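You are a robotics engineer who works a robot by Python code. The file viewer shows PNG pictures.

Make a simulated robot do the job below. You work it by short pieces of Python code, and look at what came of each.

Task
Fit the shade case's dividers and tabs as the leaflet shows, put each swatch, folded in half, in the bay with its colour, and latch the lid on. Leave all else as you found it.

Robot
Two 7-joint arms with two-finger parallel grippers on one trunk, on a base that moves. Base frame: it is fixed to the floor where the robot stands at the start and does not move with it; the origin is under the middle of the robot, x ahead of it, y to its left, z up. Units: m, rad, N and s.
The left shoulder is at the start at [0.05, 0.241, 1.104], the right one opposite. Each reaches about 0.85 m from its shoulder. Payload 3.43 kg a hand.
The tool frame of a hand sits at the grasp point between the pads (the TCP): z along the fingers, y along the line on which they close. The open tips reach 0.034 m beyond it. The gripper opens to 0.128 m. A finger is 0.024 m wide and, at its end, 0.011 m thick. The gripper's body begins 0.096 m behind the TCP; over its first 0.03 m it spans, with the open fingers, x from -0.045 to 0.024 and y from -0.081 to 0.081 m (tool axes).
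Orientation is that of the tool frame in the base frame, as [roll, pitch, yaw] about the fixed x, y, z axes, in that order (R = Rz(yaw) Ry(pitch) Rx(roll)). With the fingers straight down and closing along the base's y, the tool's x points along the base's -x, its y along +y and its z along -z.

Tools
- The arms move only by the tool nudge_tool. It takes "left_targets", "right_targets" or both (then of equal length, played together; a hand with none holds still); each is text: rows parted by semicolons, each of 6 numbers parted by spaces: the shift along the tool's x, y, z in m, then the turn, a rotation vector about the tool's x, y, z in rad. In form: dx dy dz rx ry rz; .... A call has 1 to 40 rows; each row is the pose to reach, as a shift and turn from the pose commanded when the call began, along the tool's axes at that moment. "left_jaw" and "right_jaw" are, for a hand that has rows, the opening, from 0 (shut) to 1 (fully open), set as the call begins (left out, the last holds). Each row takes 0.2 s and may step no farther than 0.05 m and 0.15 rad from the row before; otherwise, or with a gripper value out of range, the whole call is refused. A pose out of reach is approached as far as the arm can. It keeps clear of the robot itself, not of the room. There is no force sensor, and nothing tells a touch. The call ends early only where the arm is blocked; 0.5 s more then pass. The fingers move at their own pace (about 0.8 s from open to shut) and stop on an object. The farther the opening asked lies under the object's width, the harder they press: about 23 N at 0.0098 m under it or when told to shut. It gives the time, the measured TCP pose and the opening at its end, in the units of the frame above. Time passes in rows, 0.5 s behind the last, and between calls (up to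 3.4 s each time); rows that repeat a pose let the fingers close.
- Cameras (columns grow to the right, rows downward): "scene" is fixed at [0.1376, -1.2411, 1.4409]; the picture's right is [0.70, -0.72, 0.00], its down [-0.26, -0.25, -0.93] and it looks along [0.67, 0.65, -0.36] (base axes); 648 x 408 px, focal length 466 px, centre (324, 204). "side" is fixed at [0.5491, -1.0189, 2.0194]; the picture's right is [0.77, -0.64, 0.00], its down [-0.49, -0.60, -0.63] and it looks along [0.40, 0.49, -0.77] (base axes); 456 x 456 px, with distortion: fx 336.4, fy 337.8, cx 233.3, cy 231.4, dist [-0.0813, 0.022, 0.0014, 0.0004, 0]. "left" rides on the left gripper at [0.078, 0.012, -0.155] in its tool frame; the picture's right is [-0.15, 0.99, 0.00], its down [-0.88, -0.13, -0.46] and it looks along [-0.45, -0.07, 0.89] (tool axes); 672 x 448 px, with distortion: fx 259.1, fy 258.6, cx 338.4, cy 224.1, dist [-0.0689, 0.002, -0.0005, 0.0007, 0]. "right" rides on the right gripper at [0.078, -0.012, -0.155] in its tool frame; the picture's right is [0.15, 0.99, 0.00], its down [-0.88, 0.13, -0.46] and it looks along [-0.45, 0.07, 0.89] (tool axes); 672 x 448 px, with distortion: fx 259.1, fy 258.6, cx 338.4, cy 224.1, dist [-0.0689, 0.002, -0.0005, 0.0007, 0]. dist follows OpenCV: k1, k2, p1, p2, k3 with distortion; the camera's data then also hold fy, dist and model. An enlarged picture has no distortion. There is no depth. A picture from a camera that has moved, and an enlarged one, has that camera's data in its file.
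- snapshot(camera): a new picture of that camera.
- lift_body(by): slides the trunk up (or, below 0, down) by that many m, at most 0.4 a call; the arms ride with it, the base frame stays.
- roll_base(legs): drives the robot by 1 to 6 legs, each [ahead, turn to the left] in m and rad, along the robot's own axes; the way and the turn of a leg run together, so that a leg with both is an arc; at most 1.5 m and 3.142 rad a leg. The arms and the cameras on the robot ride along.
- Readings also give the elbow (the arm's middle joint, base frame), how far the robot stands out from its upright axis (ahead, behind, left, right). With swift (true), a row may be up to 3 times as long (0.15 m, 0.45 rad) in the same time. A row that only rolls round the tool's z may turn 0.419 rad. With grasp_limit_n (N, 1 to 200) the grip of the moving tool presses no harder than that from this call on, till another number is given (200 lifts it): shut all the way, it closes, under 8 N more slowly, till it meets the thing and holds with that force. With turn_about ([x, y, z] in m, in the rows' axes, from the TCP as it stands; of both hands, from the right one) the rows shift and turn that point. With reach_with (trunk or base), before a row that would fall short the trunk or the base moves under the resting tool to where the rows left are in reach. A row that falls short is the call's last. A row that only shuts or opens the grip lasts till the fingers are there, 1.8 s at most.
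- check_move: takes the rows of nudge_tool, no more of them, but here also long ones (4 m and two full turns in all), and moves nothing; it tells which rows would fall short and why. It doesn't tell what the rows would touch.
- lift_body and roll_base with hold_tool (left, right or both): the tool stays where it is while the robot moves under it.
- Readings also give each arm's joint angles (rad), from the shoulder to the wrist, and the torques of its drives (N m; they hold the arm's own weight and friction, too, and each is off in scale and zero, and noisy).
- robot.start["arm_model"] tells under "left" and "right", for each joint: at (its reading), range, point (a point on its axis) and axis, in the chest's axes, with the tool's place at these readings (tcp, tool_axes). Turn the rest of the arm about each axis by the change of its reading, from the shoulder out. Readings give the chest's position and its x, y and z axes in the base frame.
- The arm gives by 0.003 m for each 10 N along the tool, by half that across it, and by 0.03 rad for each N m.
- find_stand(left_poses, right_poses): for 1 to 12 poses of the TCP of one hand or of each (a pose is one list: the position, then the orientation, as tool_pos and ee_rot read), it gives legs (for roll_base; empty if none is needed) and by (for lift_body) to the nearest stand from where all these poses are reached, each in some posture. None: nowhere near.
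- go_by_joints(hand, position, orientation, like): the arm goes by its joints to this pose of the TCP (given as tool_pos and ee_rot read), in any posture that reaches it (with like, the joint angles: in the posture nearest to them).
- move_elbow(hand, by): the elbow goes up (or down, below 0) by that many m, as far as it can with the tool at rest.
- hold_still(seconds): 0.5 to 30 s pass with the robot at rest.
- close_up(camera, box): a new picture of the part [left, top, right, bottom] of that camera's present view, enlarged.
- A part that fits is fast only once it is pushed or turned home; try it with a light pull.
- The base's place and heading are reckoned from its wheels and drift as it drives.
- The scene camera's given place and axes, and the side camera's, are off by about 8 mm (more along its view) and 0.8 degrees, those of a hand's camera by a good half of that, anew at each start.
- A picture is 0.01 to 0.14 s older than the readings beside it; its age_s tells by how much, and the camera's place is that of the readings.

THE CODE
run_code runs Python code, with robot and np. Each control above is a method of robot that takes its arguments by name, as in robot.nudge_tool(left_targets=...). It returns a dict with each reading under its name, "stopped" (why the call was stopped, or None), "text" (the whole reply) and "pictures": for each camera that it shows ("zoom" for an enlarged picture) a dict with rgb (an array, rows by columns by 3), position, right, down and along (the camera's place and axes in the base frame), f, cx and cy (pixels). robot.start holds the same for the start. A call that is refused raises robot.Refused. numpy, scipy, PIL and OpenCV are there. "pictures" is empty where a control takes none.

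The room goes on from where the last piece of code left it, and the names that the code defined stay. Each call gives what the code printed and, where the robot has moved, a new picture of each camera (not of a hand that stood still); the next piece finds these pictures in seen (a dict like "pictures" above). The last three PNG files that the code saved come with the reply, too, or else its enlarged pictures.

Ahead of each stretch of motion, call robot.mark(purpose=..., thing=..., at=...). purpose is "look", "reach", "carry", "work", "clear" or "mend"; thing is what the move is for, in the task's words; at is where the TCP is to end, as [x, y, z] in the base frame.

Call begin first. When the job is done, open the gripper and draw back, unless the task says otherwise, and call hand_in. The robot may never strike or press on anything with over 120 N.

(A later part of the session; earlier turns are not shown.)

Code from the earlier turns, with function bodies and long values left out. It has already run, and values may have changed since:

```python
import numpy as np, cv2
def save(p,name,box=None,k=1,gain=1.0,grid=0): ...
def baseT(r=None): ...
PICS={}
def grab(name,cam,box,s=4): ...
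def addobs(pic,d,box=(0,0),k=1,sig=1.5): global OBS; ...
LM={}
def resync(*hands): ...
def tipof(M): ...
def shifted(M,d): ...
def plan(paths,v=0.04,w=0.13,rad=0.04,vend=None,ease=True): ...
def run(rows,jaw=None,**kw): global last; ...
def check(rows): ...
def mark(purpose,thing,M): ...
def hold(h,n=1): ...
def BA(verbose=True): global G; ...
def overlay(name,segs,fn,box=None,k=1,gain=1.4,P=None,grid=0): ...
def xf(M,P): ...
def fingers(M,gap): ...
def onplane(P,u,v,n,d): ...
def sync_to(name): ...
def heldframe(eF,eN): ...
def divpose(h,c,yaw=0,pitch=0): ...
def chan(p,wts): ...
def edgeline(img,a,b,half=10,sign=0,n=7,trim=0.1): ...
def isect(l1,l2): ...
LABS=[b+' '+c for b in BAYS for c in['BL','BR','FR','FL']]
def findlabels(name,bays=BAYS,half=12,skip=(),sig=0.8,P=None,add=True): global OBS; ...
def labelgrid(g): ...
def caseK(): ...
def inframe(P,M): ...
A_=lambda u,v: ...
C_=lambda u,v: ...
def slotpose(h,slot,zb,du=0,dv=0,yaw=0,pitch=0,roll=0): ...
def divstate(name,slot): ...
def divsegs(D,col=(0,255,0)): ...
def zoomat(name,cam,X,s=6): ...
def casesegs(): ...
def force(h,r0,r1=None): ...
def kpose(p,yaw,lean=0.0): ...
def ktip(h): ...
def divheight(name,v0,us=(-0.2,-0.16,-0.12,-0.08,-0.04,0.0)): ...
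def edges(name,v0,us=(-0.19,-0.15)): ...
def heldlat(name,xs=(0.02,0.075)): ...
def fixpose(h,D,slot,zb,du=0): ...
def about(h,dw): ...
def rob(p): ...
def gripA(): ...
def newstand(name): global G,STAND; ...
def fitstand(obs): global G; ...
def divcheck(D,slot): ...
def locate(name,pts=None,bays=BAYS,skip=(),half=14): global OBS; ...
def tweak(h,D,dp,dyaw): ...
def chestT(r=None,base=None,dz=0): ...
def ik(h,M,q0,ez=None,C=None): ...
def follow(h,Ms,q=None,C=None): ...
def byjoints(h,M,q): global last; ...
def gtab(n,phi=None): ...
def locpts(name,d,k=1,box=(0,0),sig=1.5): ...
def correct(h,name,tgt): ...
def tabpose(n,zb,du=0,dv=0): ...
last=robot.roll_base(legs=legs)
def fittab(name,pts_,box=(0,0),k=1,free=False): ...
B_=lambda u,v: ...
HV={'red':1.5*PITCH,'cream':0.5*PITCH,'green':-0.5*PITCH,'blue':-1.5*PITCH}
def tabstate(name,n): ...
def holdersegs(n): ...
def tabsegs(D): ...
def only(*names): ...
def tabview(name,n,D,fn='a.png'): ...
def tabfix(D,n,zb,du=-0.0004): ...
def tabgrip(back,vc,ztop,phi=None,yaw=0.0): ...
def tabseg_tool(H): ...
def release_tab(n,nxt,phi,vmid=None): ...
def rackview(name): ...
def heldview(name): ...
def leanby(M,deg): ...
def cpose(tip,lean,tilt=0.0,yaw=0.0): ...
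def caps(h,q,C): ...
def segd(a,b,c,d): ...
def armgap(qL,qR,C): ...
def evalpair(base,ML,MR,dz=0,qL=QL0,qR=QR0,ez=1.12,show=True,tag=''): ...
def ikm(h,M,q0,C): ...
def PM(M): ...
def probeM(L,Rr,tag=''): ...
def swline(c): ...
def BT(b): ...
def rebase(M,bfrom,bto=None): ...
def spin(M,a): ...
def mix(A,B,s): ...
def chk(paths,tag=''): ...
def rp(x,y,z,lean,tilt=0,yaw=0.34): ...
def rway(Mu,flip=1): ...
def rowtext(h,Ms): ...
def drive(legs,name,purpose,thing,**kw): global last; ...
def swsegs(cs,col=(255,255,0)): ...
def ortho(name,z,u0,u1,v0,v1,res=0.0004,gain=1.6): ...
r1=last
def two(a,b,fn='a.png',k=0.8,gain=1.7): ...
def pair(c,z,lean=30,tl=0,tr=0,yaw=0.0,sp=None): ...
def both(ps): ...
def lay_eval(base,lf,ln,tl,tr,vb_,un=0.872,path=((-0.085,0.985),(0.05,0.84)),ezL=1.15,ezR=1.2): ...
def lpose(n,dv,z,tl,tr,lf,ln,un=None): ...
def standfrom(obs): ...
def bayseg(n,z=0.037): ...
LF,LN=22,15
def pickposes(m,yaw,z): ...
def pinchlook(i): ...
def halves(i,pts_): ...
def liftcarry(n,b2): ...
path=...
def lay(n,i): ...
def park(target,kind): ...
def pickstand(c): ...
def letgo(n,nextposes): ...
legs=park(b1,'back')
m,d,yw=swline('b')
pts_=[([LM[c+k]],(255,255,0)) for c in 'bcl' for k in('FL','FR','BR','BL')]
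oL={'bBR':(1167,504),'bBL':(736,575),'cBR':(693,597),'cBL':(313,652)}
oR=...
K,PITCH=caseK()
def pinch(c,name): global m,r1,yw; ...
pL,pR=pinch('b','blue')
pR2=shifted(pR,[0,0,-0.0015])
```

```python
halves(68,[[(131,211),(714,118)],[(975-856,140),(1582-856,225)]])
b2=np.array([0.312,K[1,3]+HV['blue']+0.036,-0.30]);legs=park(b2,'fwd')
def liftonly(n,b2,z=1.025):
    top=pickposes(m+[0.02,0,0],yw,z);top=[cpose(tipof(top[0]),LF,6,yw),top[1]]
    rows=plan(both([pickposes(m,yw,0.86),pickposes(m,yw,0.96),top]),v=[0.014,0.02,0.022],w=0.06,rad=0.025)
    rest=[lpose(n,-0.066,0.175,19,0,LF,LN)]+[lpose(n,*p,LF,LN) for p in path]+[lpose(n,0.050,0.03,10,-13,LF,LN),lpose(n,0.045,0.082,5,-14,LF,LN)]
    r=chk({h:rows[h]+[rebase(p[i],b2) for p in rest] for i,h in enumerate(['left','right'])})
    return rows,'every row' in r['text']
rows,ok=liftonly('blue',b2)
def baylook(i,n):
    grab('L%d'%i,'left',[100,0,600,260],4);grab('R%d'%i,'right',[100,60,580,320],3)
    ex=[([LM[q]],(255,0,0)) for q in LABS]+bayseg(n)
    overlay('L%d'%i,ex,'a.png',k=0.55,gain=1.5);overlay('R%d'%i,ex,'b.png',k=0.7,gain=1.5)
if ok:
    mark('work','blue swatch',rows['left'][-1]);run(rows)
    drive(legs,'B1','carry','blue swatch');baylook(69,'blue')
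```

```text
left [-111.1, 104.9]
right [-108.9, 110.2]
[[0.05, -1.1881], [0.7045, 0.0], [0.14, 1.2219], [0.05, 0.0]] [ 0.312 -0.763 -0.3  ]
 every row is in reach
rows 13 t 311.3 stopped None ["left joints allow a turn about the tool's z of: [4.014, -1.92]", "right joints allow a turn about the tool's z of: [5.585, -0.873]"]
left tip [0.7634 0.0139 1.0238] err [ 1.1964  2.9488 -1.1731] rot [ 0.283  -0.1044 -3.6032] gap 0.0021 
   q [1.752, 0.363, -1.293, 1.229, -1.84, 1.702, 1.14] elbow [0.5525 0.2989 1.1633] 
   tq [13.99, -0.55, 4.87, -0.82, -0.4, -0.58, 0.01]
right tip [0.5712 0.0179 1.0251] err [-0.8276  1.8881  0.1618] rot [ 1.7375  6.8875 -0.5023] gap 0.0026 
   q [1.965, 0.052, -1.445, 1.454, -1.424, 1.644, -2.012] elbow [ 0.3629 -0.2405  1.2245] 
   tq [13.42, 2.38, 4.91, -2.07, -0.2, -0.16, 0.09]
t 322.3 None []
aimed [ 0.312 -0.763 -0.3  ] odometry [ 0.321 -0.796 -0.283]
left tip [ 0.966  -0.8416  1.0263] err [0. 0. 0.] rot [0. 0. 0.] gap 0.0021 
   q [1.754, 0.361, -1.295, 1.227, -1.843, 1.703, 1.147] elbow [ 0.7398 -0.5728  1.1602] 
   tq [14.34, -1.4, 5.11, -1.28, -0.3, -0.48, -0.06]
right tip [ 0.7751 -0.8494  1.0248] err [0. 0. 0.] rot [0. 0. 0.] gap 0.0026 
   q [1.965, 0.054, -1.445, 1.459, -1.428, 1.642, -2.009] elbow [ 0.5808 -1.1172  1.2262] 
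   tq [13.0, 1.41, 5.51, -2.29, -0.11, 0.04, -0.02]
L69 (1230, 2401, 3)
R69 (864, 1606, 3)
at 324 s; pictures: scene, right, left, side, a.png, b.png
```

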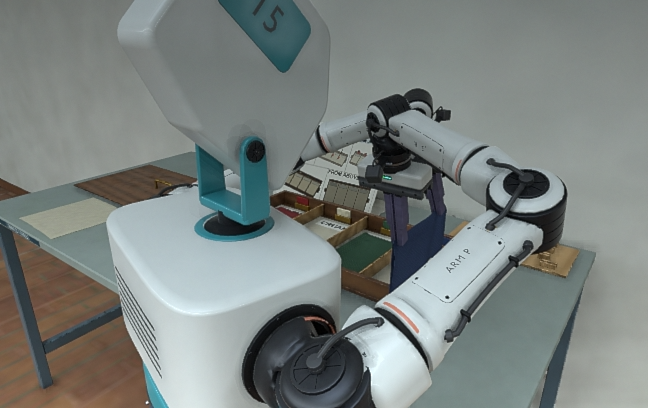

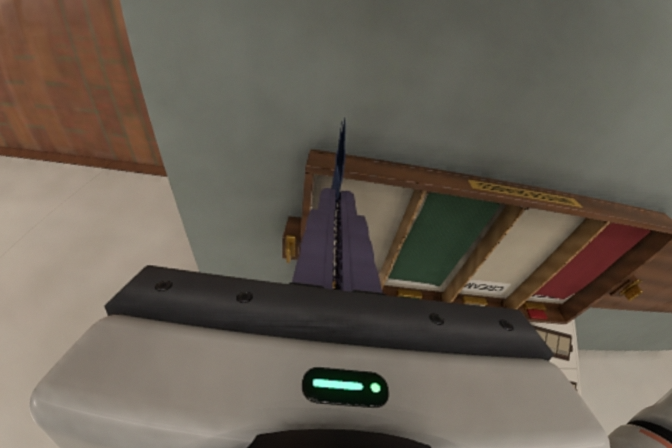

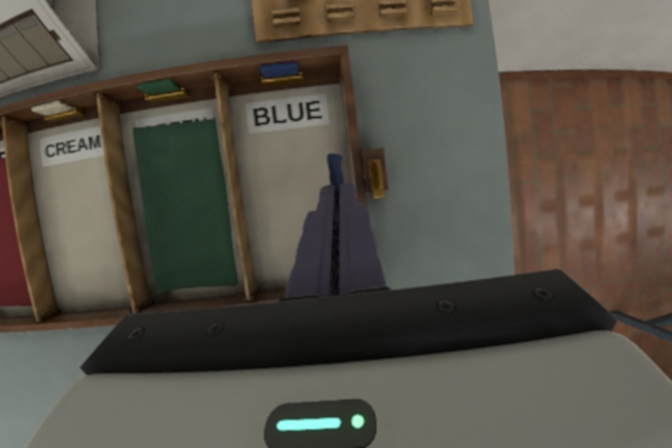

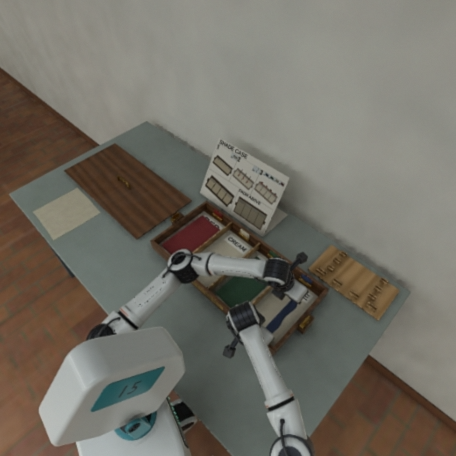

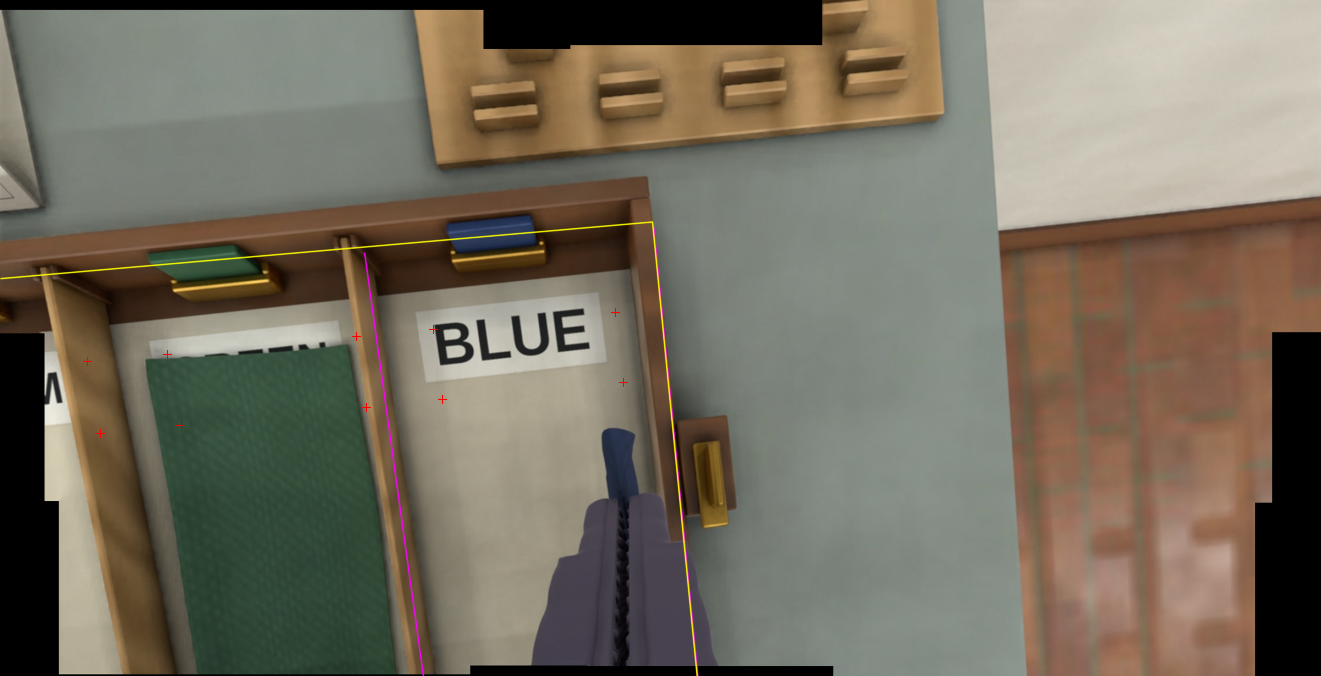

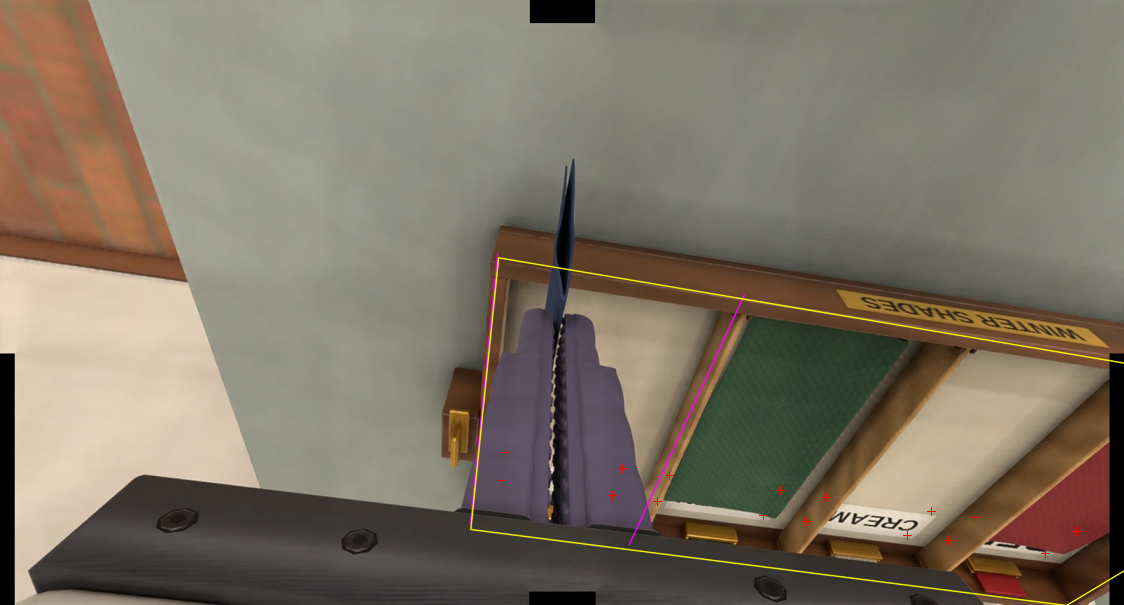

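```python
standfrom([('L69',0.55,{'BLUE BL':(416,312),'BLUE BR':(599,293),'BLUE FL':(426,382),'BLUE FR':(607,361),'GREEN BL':(149,341),'GREEN BR':(339,321)}),
           ('R69',0.7,{'CREAM FL':(936,516),'CREAM BL':(912,539)})])
ex=[([LM[q]],(255,0,0)) for q in LABS]+bayseg('blue');overlay('R69',ex,'b.png',k=0.7,gain=1.5)
print(baseT()[1]-K[1,3]-HV['blue'],ktip('left')-[0,HV['blue'],0],ktip('right')-[0,HV['blue'],0])
n='blue'
ps=[lpose(n,-0.068,0.178,19,0,LF,LN)]+[lpose(n,*p,LF,LN) for p in path]
rows=plan(both(ps),v=[0.022]+[0.014]*7,w=0.06,rad=[0.02]+[0.012]*6)
up=[lpose(n,0.050,0.03,10,-13,LF,LN),lpose(n,0.045,0.082,5,-14,LF,LN)]
chk({h:rows[h]+[u_[i] for u_ in up] for i,h in enumerate(['left','right'])})
for a,b in list(zip(follow('left',rows['left']),follow('right',rows['right'])))[::3]: print(np.round(a[0],2),round(a[2],1),np.round(b[0],2),round(b[2],1))
```

```text
stand [-0.007  -0.0073 -0.0544] res px [-0.1  0.  -0.2 -0.4  0.1  0.2  0.1  0.4  0.1  0.  -0.3 -0.2 -0.2 -0.2 -0.2 -0.2] base [ 0.3084 -0.7919 -0.2999]
0.006803220019699685 [-0.1378 -0.0493  0.193 ] [-0.3289 -0.0529  0.1915]
 every row is in reach
[ 1.75  0.37 -1.29  1.21 -1.84  1.69  1.13] 0.0 [ 1.96  0.04 -1.45  1.43 -1.43  1.64 -2.03] 0.0
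[ 1.72  0.32 -1.26  0.95 -1.84  1.54  0.96] 0.0 [ 1.93 -0.05 -1.49  1.16 -1.48  1.61 -2.22] 0.0
[ 1.69  0.22 -1.22  0.63 -1.82  1.38  0.76] 0.0 [ 1.88 -0.15 -1.52  0.87 -1.51  1.57 -2.4 ] 0.0
[ 1.62  0.25 -1.24  0.71 -1.84  1.33  0.8 ] 0.0 [ 1.81 -0.12 -1.55  0.97 -1.54  1.5  -2.35] 0.0
[ 1.56  0.34 -1.26  0.82 -1.86  1.32  0.82] 0.0 [ 1.76 -0.15 -1.57  0.97 -1.56  1.44 -2.31] 0.0
[ 1.52  0.42 -1.28  0.91 -1.87  1.31  0.82] 0.0 [ 1.7  -0.19 -1.58  0.95 -1.58  1.37 -2.28] 0.0
[ 1.47  0.49 -1.3   0.97 -1.9   1.29  0.81] 0.0 [ 1.64 -0.24 -1.59  0.92 -1.59  1.29 -2.25] 0.0
[ 1.43  0.54 -1.32  1.01 -1.91  1.26  0.8 ] 0.0 [ 1.58 -0.28 -1.6   0.88 -1.61  1.23 -2.25] 0.0
at 324 s; pictures: scene, side, b.png
```

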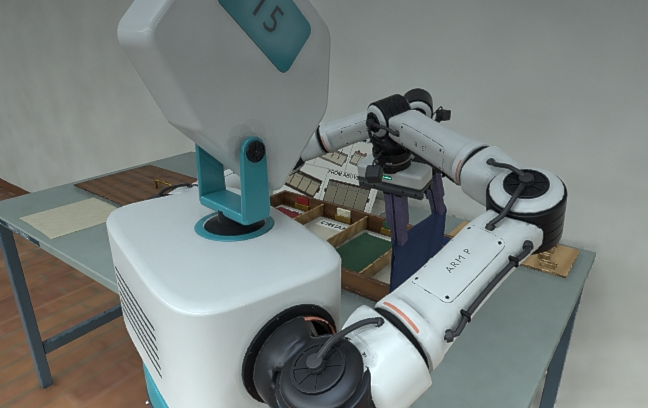

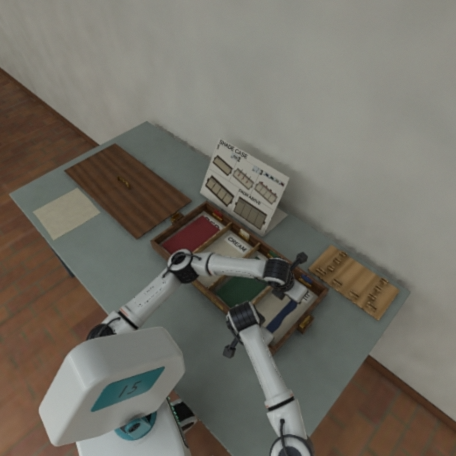

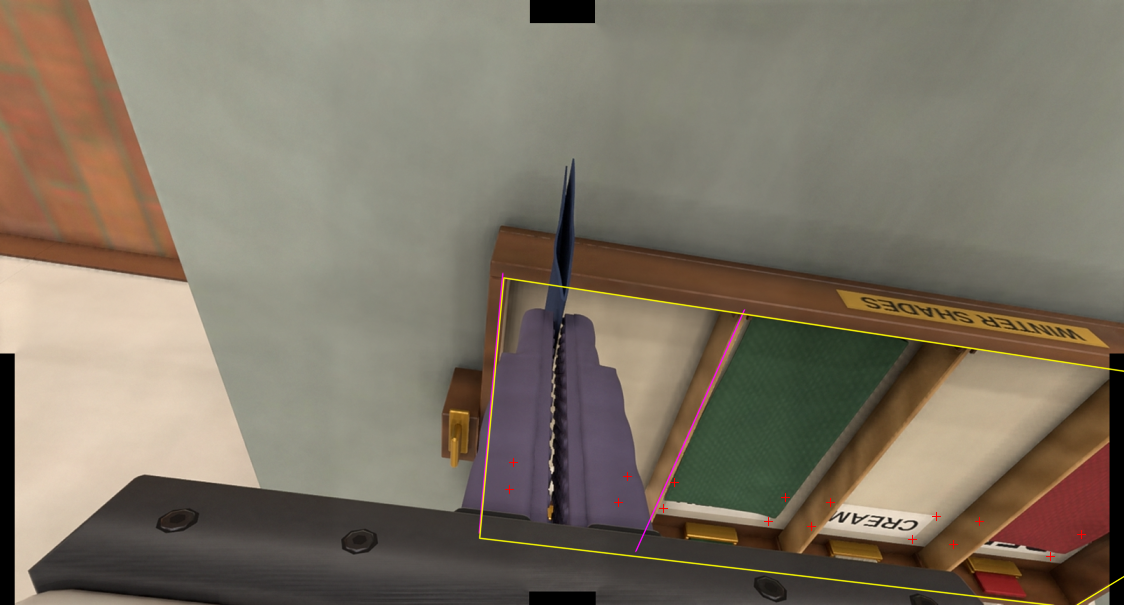

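```python
pathB=[(-0.068,0.178,19,0),(-0.071,0.150,19,-1),(-0.069,0.116,18,-3),(-0.050,0.101,17,-5),(-0.02,0.075,15,-8),(0.015,0.043,12,-12),(0.037,0.021,11,-14),(0.048,0.011,10,-15)]
def lay2(n,i,pth):
    ps=[lpose(n,*p,LF,LN) for p in pth];rows=plan(both(ps),v=[0.022]+[0.014]*7,w=0.06,rad=[0.02]+[0.012]*6);r=check(rows)
    if 'every row' in r['text']:
        mark('carry',n+' swatch',ps[-1][0]);run(rows)
        grab('L%d'%i,'left',[150,80,530,300],3);grab('R%d'%i,'right',[150,60,530,280],3);two('L%d'%i,'R%d'%i,k=0.7)
lay2('blue',70,pathB)
```

```text
23 rows: every row is in reach
rows 23 t 328.7 stopped None ["left joints allow a turn about the tool's z of: [3.84, -2.269]", "right joints allow a turn about the tool's z of: [5.236, -0.698]"]
left tip [ 1.0677 -0.7506  0.8413] err [ 1.8653  0.3817 -3.0426] rot [-5.0121 -3.5374 -3.4669] gap 0.0021 
   q [1.429, 0.534, -1.325, 0.997, -1.908, 1.248, 0.791] elbow [ 0.7317 -0.5214  1.0666] 
   tq [15.43, -0.72, 4.87, -0.14, -0.12, -0.64, -0.04]
right tip [ 0.8761 -0.7516  0.8433] err [ 0.3752 -0.14   -1.0197] rot [ 6.8038  0.2319 -0.7475] gap 0.0027 
   q [1.559, -0.237, -1.58, 0.922, -1.609, 1.19, -2.241] elbow [ 0.5942 -1.0383  1.0997] 
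   tq [15.16, 0.15, 4.56, -0.43, 0.05, -0.34, 0.07]
L70 (702, 1223, 3)
R70 (707, 1239, 3)
at 329 s; pictures: scene, right, left, side, a.png
```

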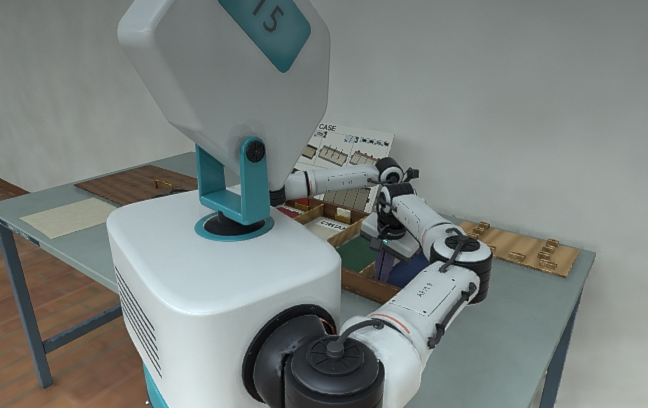

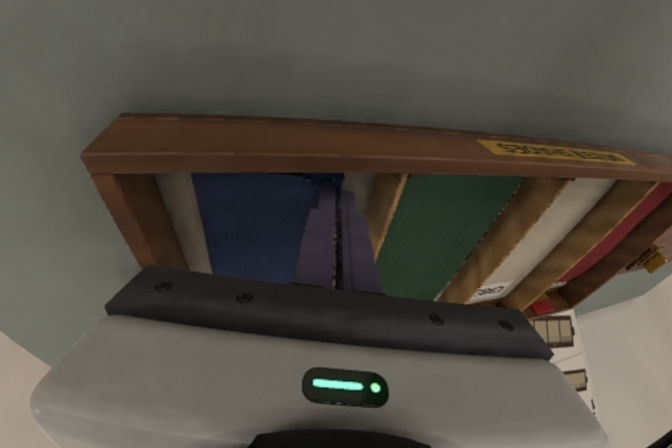

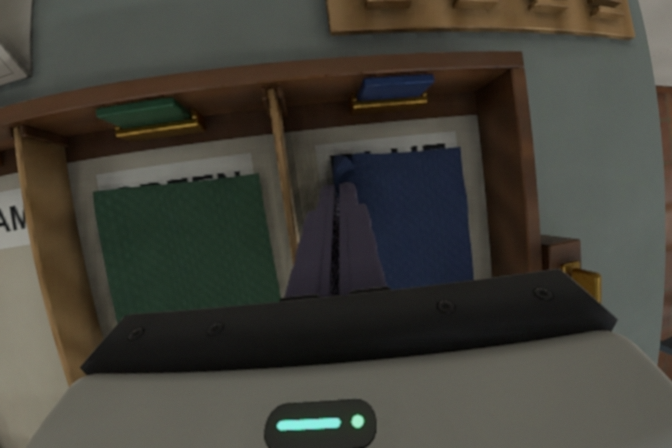

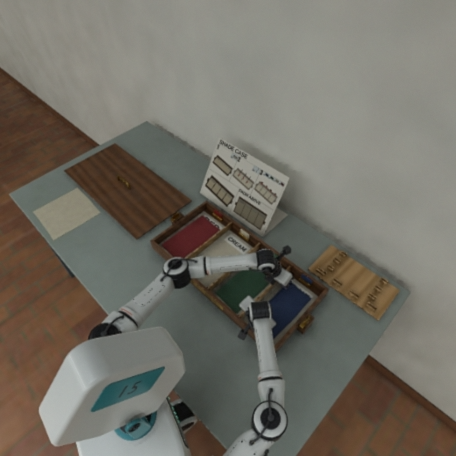

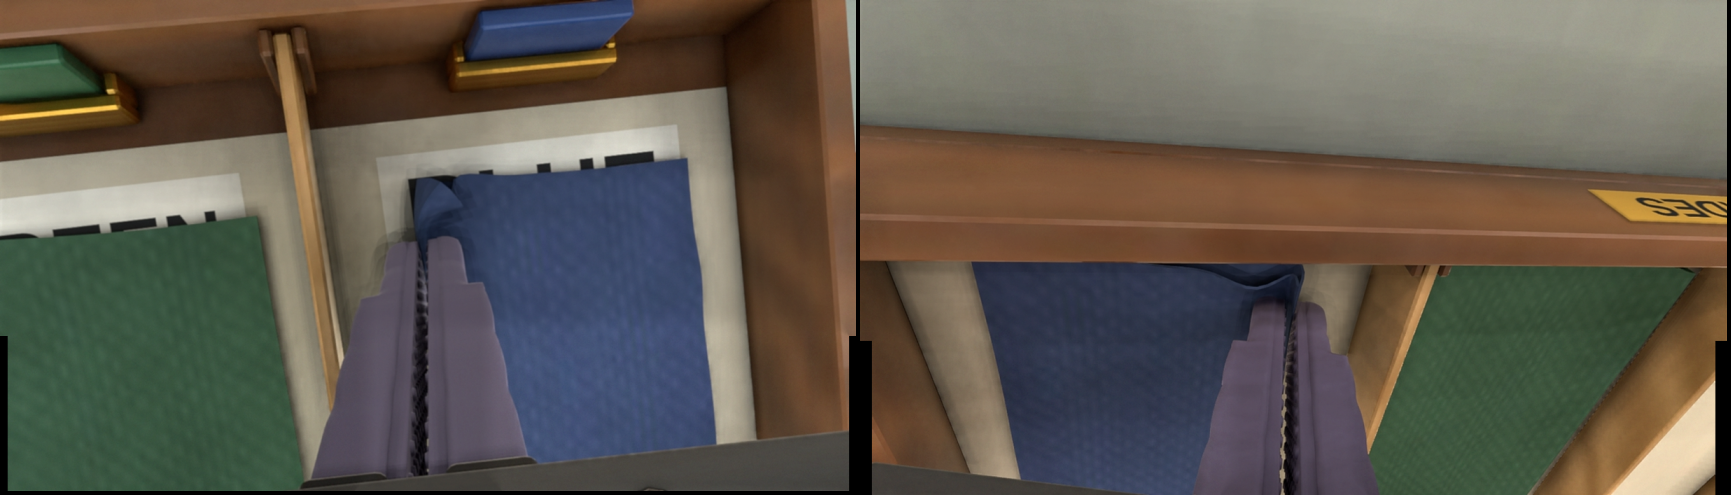

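```python
def letgo(n,nextposes,tr=-15):
    up=[lpose(n,0.051,0.03,10,tr-1,LF,LN),lpose(n,0.044,0.082,5,tr-2,LF,LN),nextposes]
    rows=plan(both(up),v=[0.011,0.022,0.03],w=0.08,rad=[0.008,0.02]);r=check(rows);assert 'every row' in r['text']
    mark('clear',n+' swatch',up[-1][0])
    run(hold(['left','right']),jaw=0.016)
    run(rows)
b1=pickstand('c');legs=park(b1,'back');m,d,yw=swline('c');print(m,yw)
letgo('blue',[rebase(M,b1) for M in pickposes(m,yw,0.925)])
grab('L71','left',[150,0,560,290],5);save(PICS['L71'],'a.png',gain=1.9,k=0.65)
```

```text
[[-0.05, 0.0], [-0.14, -1.2586], [-0.9701, 0.0], [-0.1, 1.2444]] [ 0.115  0.373 -0.314]
[0.6462 0.2932 0.8223] -0.04574159393453583
12 rows: every row is in reach
rows 1 t 329.4 stopped None ["left joints allow a turn about the tool's z of: [3.84, -2.269]", "right joints allow a turn about the tool's z of: [5.236, -0.698]"]
left tip [ 1.0677 -0.7504  0.8412] err [ 1.8991  0.5788 -3.1426] rot [-5.0121 -3.5374 -3.4669] gap 0.0165 
   q [1.429, 0.534, -1.325, 0.997, -1.908, 1.25, 0.789] elbow [ 0.7317 -0.5214  1.0666] 
   tq [15.54, -0.46, 4.8, 0.25, -0.14, -0.67, -0.02]
right tip [ 0.8761 -0.7515  0.8433] err [ 0.3921 -0.0414 -1.0197] rot [ 6.8038  0.2319 -0.7475] gap 0.0158 
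   q [1.559, -0.237, -1.58, 0.922, -1.609, 1.19, -2.241] elbow [ 0.5942 -1.0383  1.0997] 
   tq [14.8, -0.24, 4.72, -0.39, 0.04, -0.33, 0.03]
rows 12 t 332.3 stopped None ["left joints allow a turn about the tool's z of: [4.189, -2.094]", "right joints allow a turn about the tool's z of: [5.411, -1.047]"]
left tip [ 0.9368 -0.8678  0.9229] err [ 0.8753 -0.5334 -2.1243] rot [ 3.2967 -1.131   2.0891] gap 0.0165 
   q [1.602, 0.321, -1.389, 1.319, -1.958, 1.641, 1.218] elbow [ 0.7369 -0.5893  1.1155] 
   tq [14.61, -1.04, 5.43, -0.96, -0.34, -0.39, -0.07]
right tip [ 0.7468 -0.8632  0.9258] err [ 0.814  -2.0012  0.7585] rot [5.4248 0.6319 2.7796] gap 0.0158 
   q [1.822, 0.122, -1.569, 1.681, -1.569, 1.501, -1.841] elbow [ 0.5681 -1.1431  1.1813] 
   tq [13.18, 1.48, 5.53, -2.09, -0.08, 0.11, 0.04]
L71 (1637, 2383, 3)
at 332 s; pictures: scene, right, left, side, a.png
```

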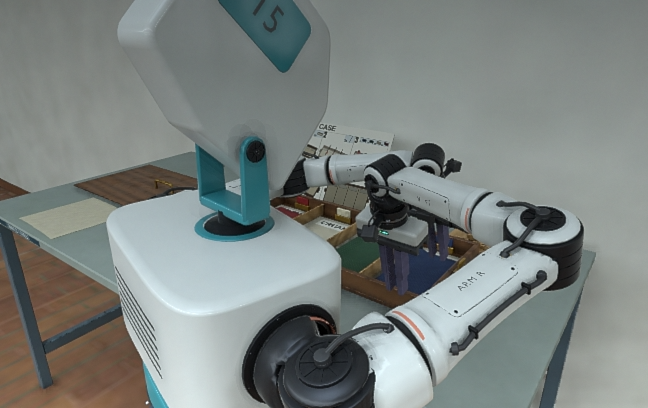

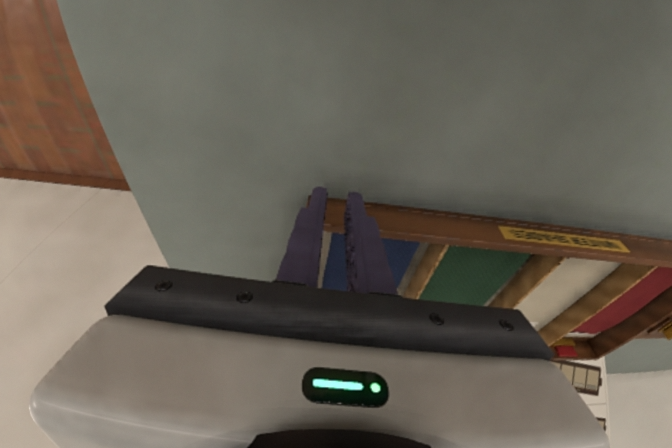

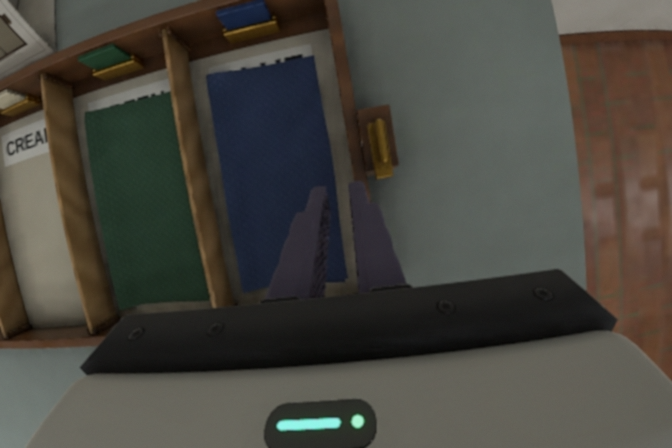

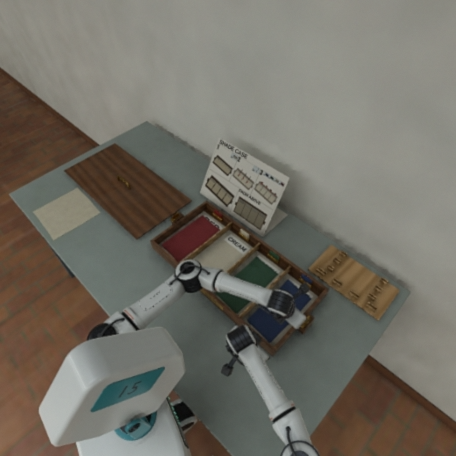

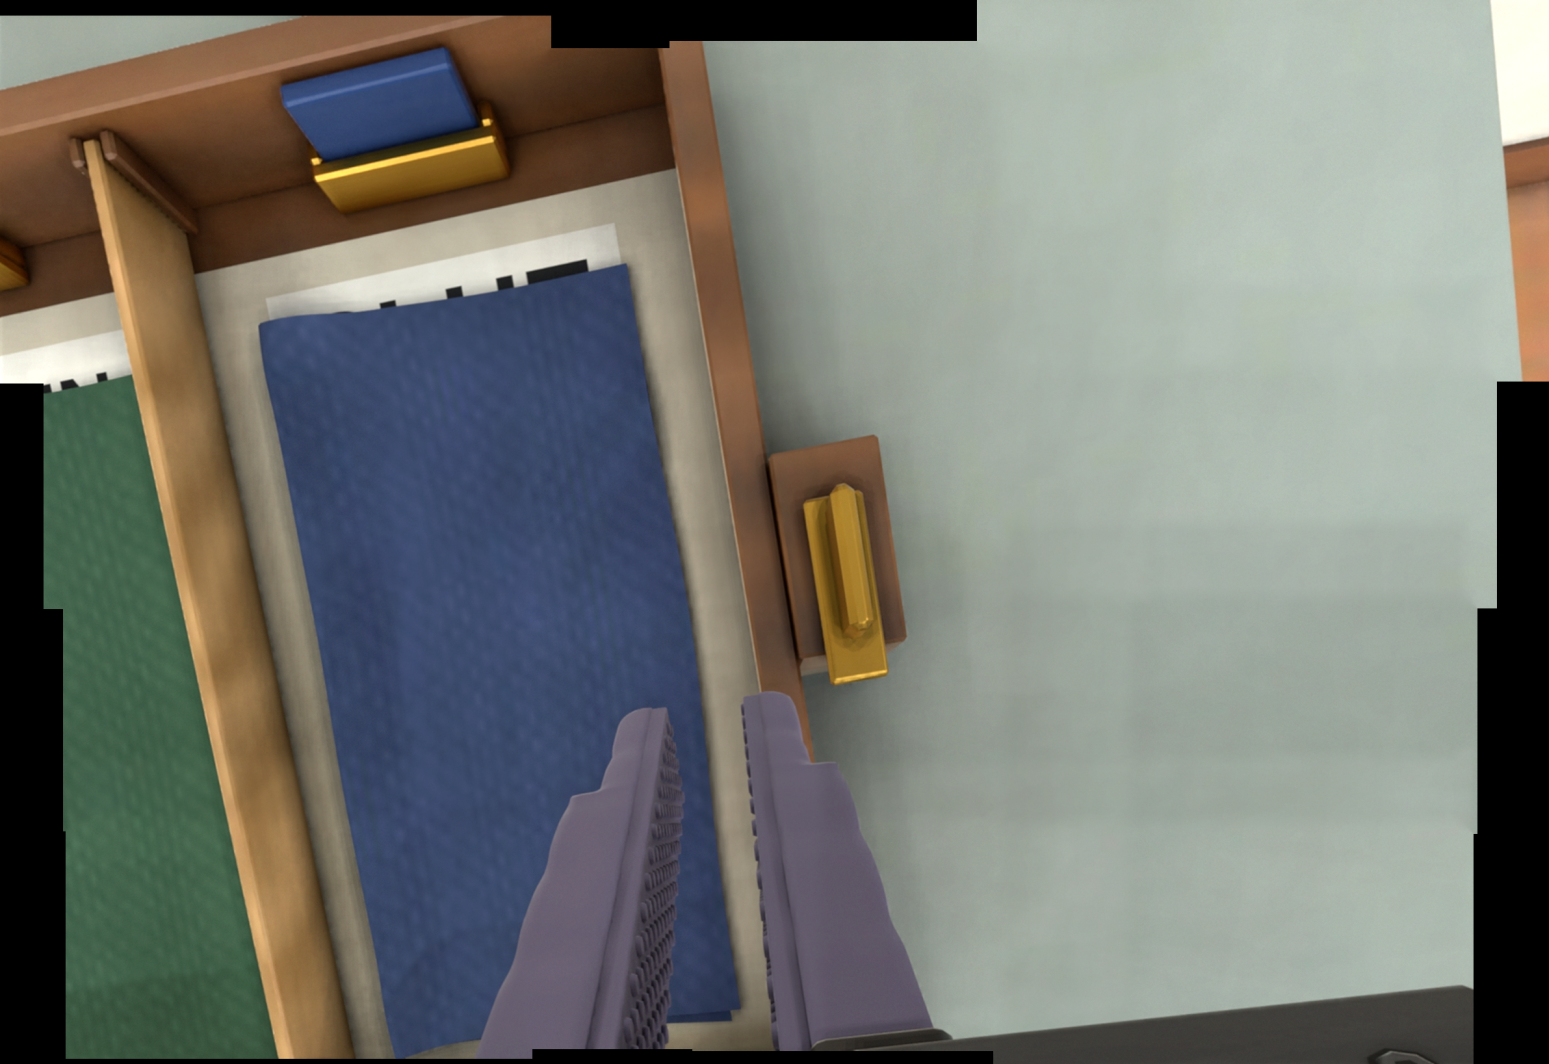

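```python
drive(legs,'C0','reach','cream swatch')
grab('L72','left',[0,0,672,300],4);grab('R72','right',[100,70,672,300],4)
pts_=[([LM[c+k]],(255,255,0)) for c in 'cl' for k in('FL','FR','BR','BL')]
overlay('L72',pts_,'a.png',k=0.45,gain=1.5);overlay('R72',pts_,'b.png',k=0.6,gain=1.3)
```

```text
t 344.1 None []
aimed [ 0.115  0.373 -0.314] odometry [ 0.092  0.395 -0.279]
left tip [0.7208 0.3248 0.9241] err [0. 0. 0.] rot [0. 0. 0.] gap 0.0165 
   q [1.602, 0.323, -1.389, 1.318, -1.957, 1.639, 1.215] elbow [0.5181 0.6054 1.1162] 
   tq [15.01, -1.26, 5.22, -1.01, -0.41, -0.3, -0.03]
right tip [0.5292 0.3293 0.9261] err [0. 0. 0.] rot [0. 0. 0.] gap 0.0158 
   q [1.822, 0.119, -1.569, 1.679, -1.571, 1.503, -1.841] elbow [0.3518 0.0495 1.1784] 
   tq [12.59, 1.22, 5.55, -2.25, -0.14, -0.05, -0.06]
L72 (1671, 3713, 3)
R72 (1179, 2700, 3)
at 344 s; pictures: scene, right, left, side, a.png, b.png
```

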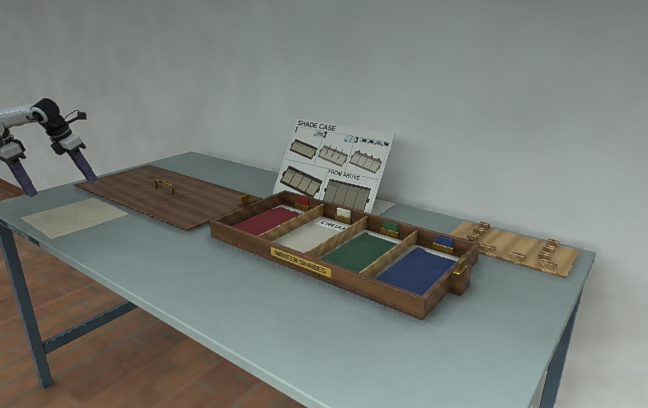

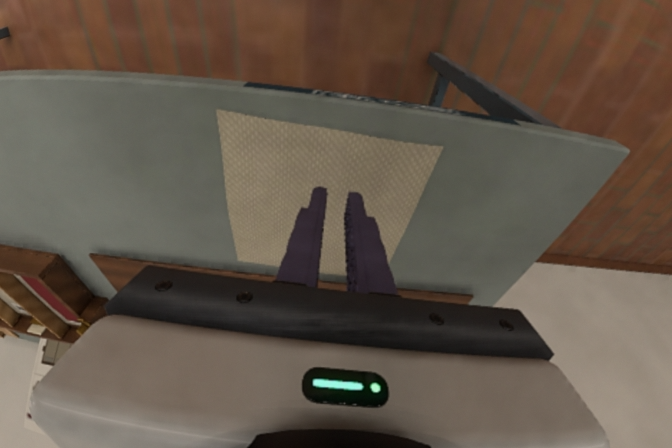

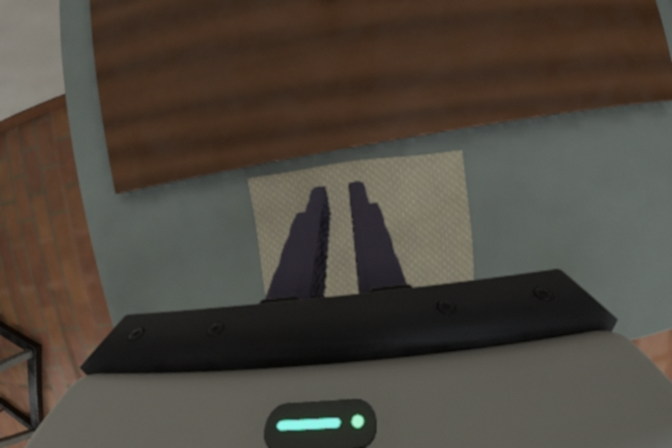

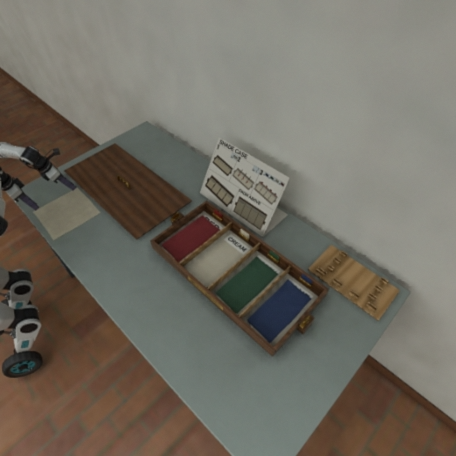

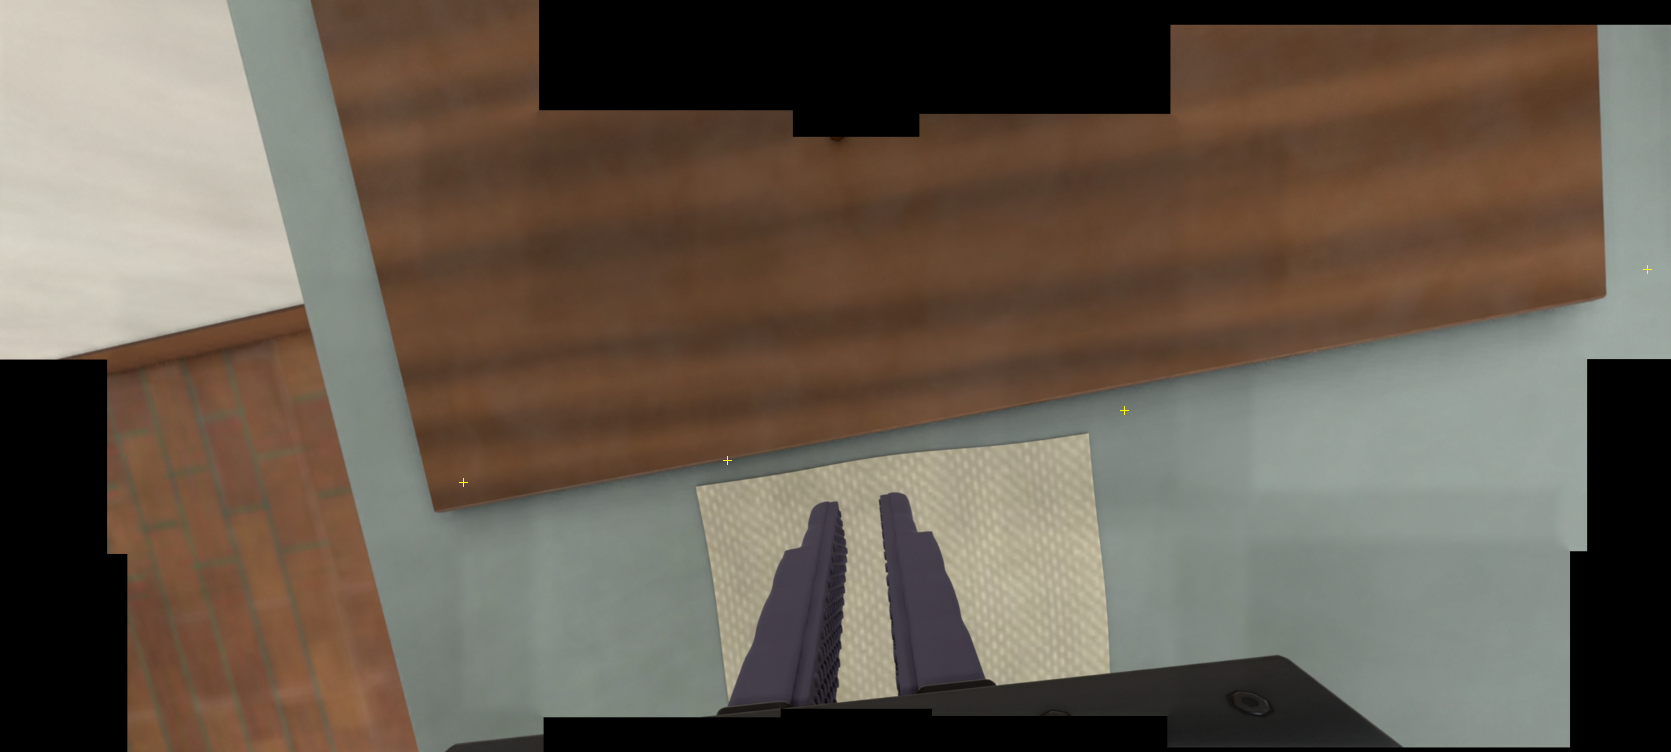

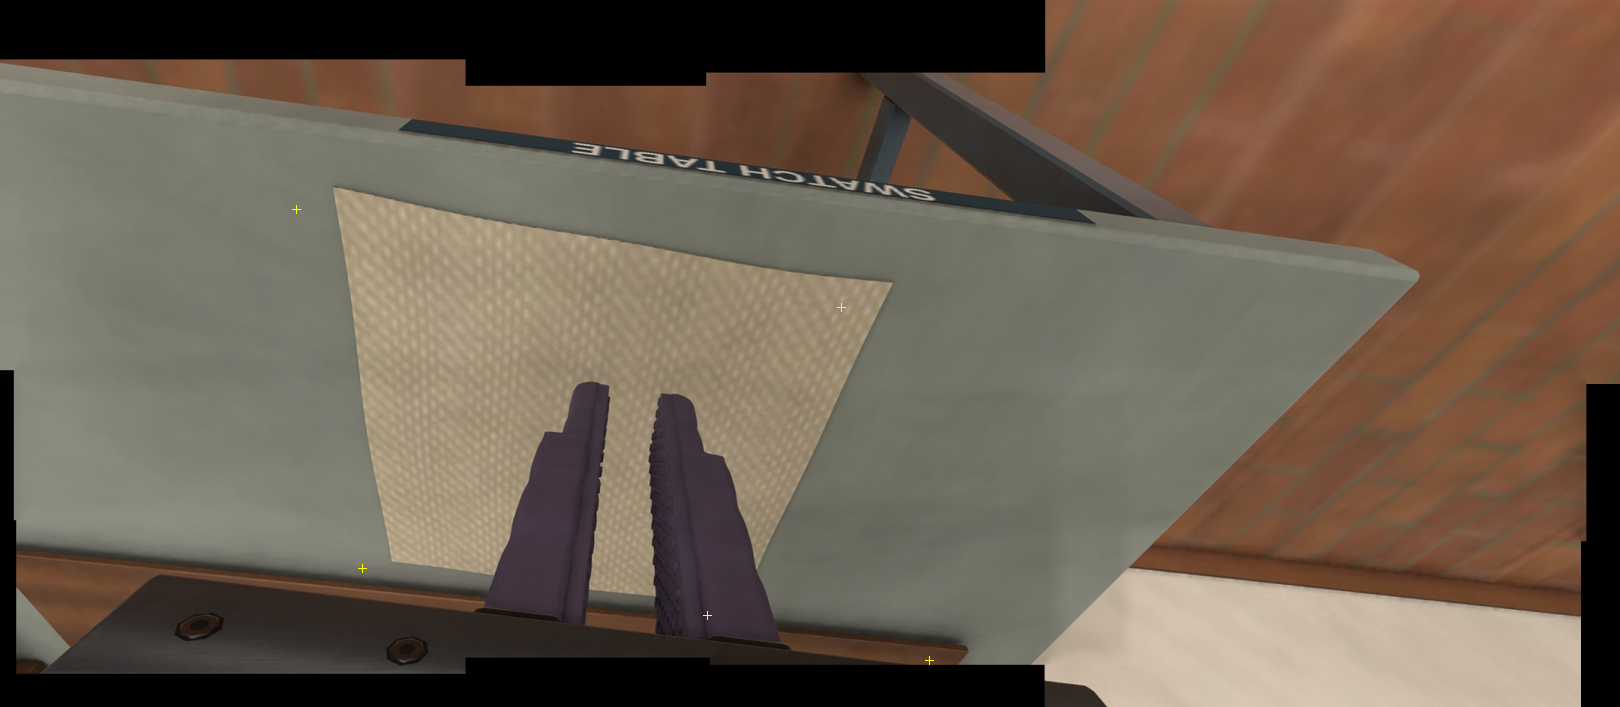

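```python
oL={'cBR':(1089,433),'cBL':(696,486)}
oR={'cFR':(333,186),'cFL':(893,283),'cBR':(391,560)}
standfrom([('L72',0.45,oL),('R72',0.6,oR)]);addobs('L72',oL,k=0.45,sig=1.0);addobs('R72',oR,k=0.6,sig=1.0)
addobs('L72',{'lFL':(434,510),'lFR':(1606,294)},k=0.45,sig=1.0);addobs('L66',{'lFR':(1162,463)},k=0.5,sig=1.0)
BA(False);K,PITCH=caseK();resync();print(K[:3,3],baseT());print([np.round(LM['l'+k],4) for k in('FL','FR','BR','BL')]);print([np.round(LM['c'+k],4) for k in('FL','FR','BR','BL')])
grab('S72','side',[140,180,340,360],6)
def pinch(c,name):
    global r1,m,yw
    m,d,yw=swline(c)
    pL,pR=pickposes(m,yw,0.8230);pL=shifted(pL,[0,0,0.0007])
    mark('reach',name+' swatch',pL);r1=last
    rows=plan({'left':[shifted(pL,[0,0,0.04]),shifted(pL,[0,0,0.012])],'right':[shifted(pR,[0,0,0.04]),shifted(pR,[0,0,0.012])]},v=[0.025,0.014],rad=0.015)
    rows={h:rows[h][:-1]+[shifted(p,[0,0,z]) for z in(0.009,0.004,0)] for h,p in(('left',pL),('right',pR))}
    run(rows,jaw=0.045);fL,fR=force('left',r1),force('right',r1);print(fL,fR)
    if fL[2]<-2.5 and fR[2]<-2.5:
        mark('work',name+' swatch',pL);run(hold(['left','right'],4),jaw=0.0)
    return pL,pR
pL,pR=pinch('c','cream');pinchlook(73)
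```

```text
stand [ 0.0723 -0.0105 -0.0678] res px [ 0.1  0.8  1.4  1.1  0.7  1.2 -0.2  0.3  0.3  0.6] base [ 0.1065  0.3821 -0.2923]
[ 1.089  -0.5434  0.8332] [ 0.1064  0.3814 -0.2907]
[array([0.7891, 0.5858, 0.8312]), array([ 0.792 , -0.111 ,  0.8319]), array([ 1.1286, -0.1106,  0.832 ]), array([1.1258, 0.5862, 0.8315])]
[array([0.526 , 0.4237, 0.822 ]), array([0.5167, 0.1742, 0.8225]), array([0.7669, 0.1638, 0.8223]), array([0.7765, 0.413 , 0.8215])]
S72 (1094, 1221, 3)
rows 9 t 346.1 stopped None ["left joints allow a turn about the tool's z of: [4.189, -2.094]", "right joints allow a turn about the tool's z of: [5.061, -1.222]"]
left tip [0.7421 0.2904 0.8263] err [0.673  0.4587 2.6065] rot [ 4.2712 -0.1128  6.151 ] gap 0.045 
   q [1.452, 0.284, -1.47, 1.258, -2.065, 1.473, 1.237] elbow [0.5303 0.5735 1.0679] 
   tq [11.93, -1.85, 3.9, -0.54, -0.18, -0.86, 0.02]
right tip [0.5538 0.2971 0.8236] err [ 2.1523 -0.6421  0.605 ] rot [ 1.5454 -0.1821 -1.5644] gap 0.0449 
   q [1.66, 0.133, -1.721, 1.691, -1.756, 1.358, -1.801] elbow [0.3719 0.0246 1.1281] 
   tq [11.4, 0.34, 4.24, -0.55, -0.02, -0.27, 0.03]
[ 1.9 -2.5 -6.2] [-0.1  1.1 -3.3]
rows 4 t 348.9 stopped None ["left joints allow a turn about the tool's z of: [4.189, -2.094]", "right joints allow a turn about the tool's z of: [5.061, -1.222]"]
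left tip [0.7425 0.2909 0.8265] err [0.8175 1.2456 2.7065] rot [-2.7311 -8.843   5.4486] gap 0.0023 
   q [1.45, 0.29, -1.468, 1.267, -2.07, 1.468, 1.243] elbow [0.5322 0.5767 1.0678] 
   tq [11.87, -0.8, 3.85, -0.22, 0.1, -0.08, -0.03]
right tip [0.5534 0.2973 0.8257] err [ 1.7149 -0.2568  2.7051] rot [-3.5769 -2.9745  3.0881] gap 0.0024 
   q [1.662, 0.129, -1.723, 1.691, -1.759, 1.358, -1.801] elbow [0.3714 0.0256 1.1306] 
   tq [12.54, 0.73, 4.19, -0.72, -0.03, 0.07, 0.06]
L73 (668, 1217, 3)
R73 (668, 1217, 3)
at 349 s; pictures: scene, right, left, side, a.png
```

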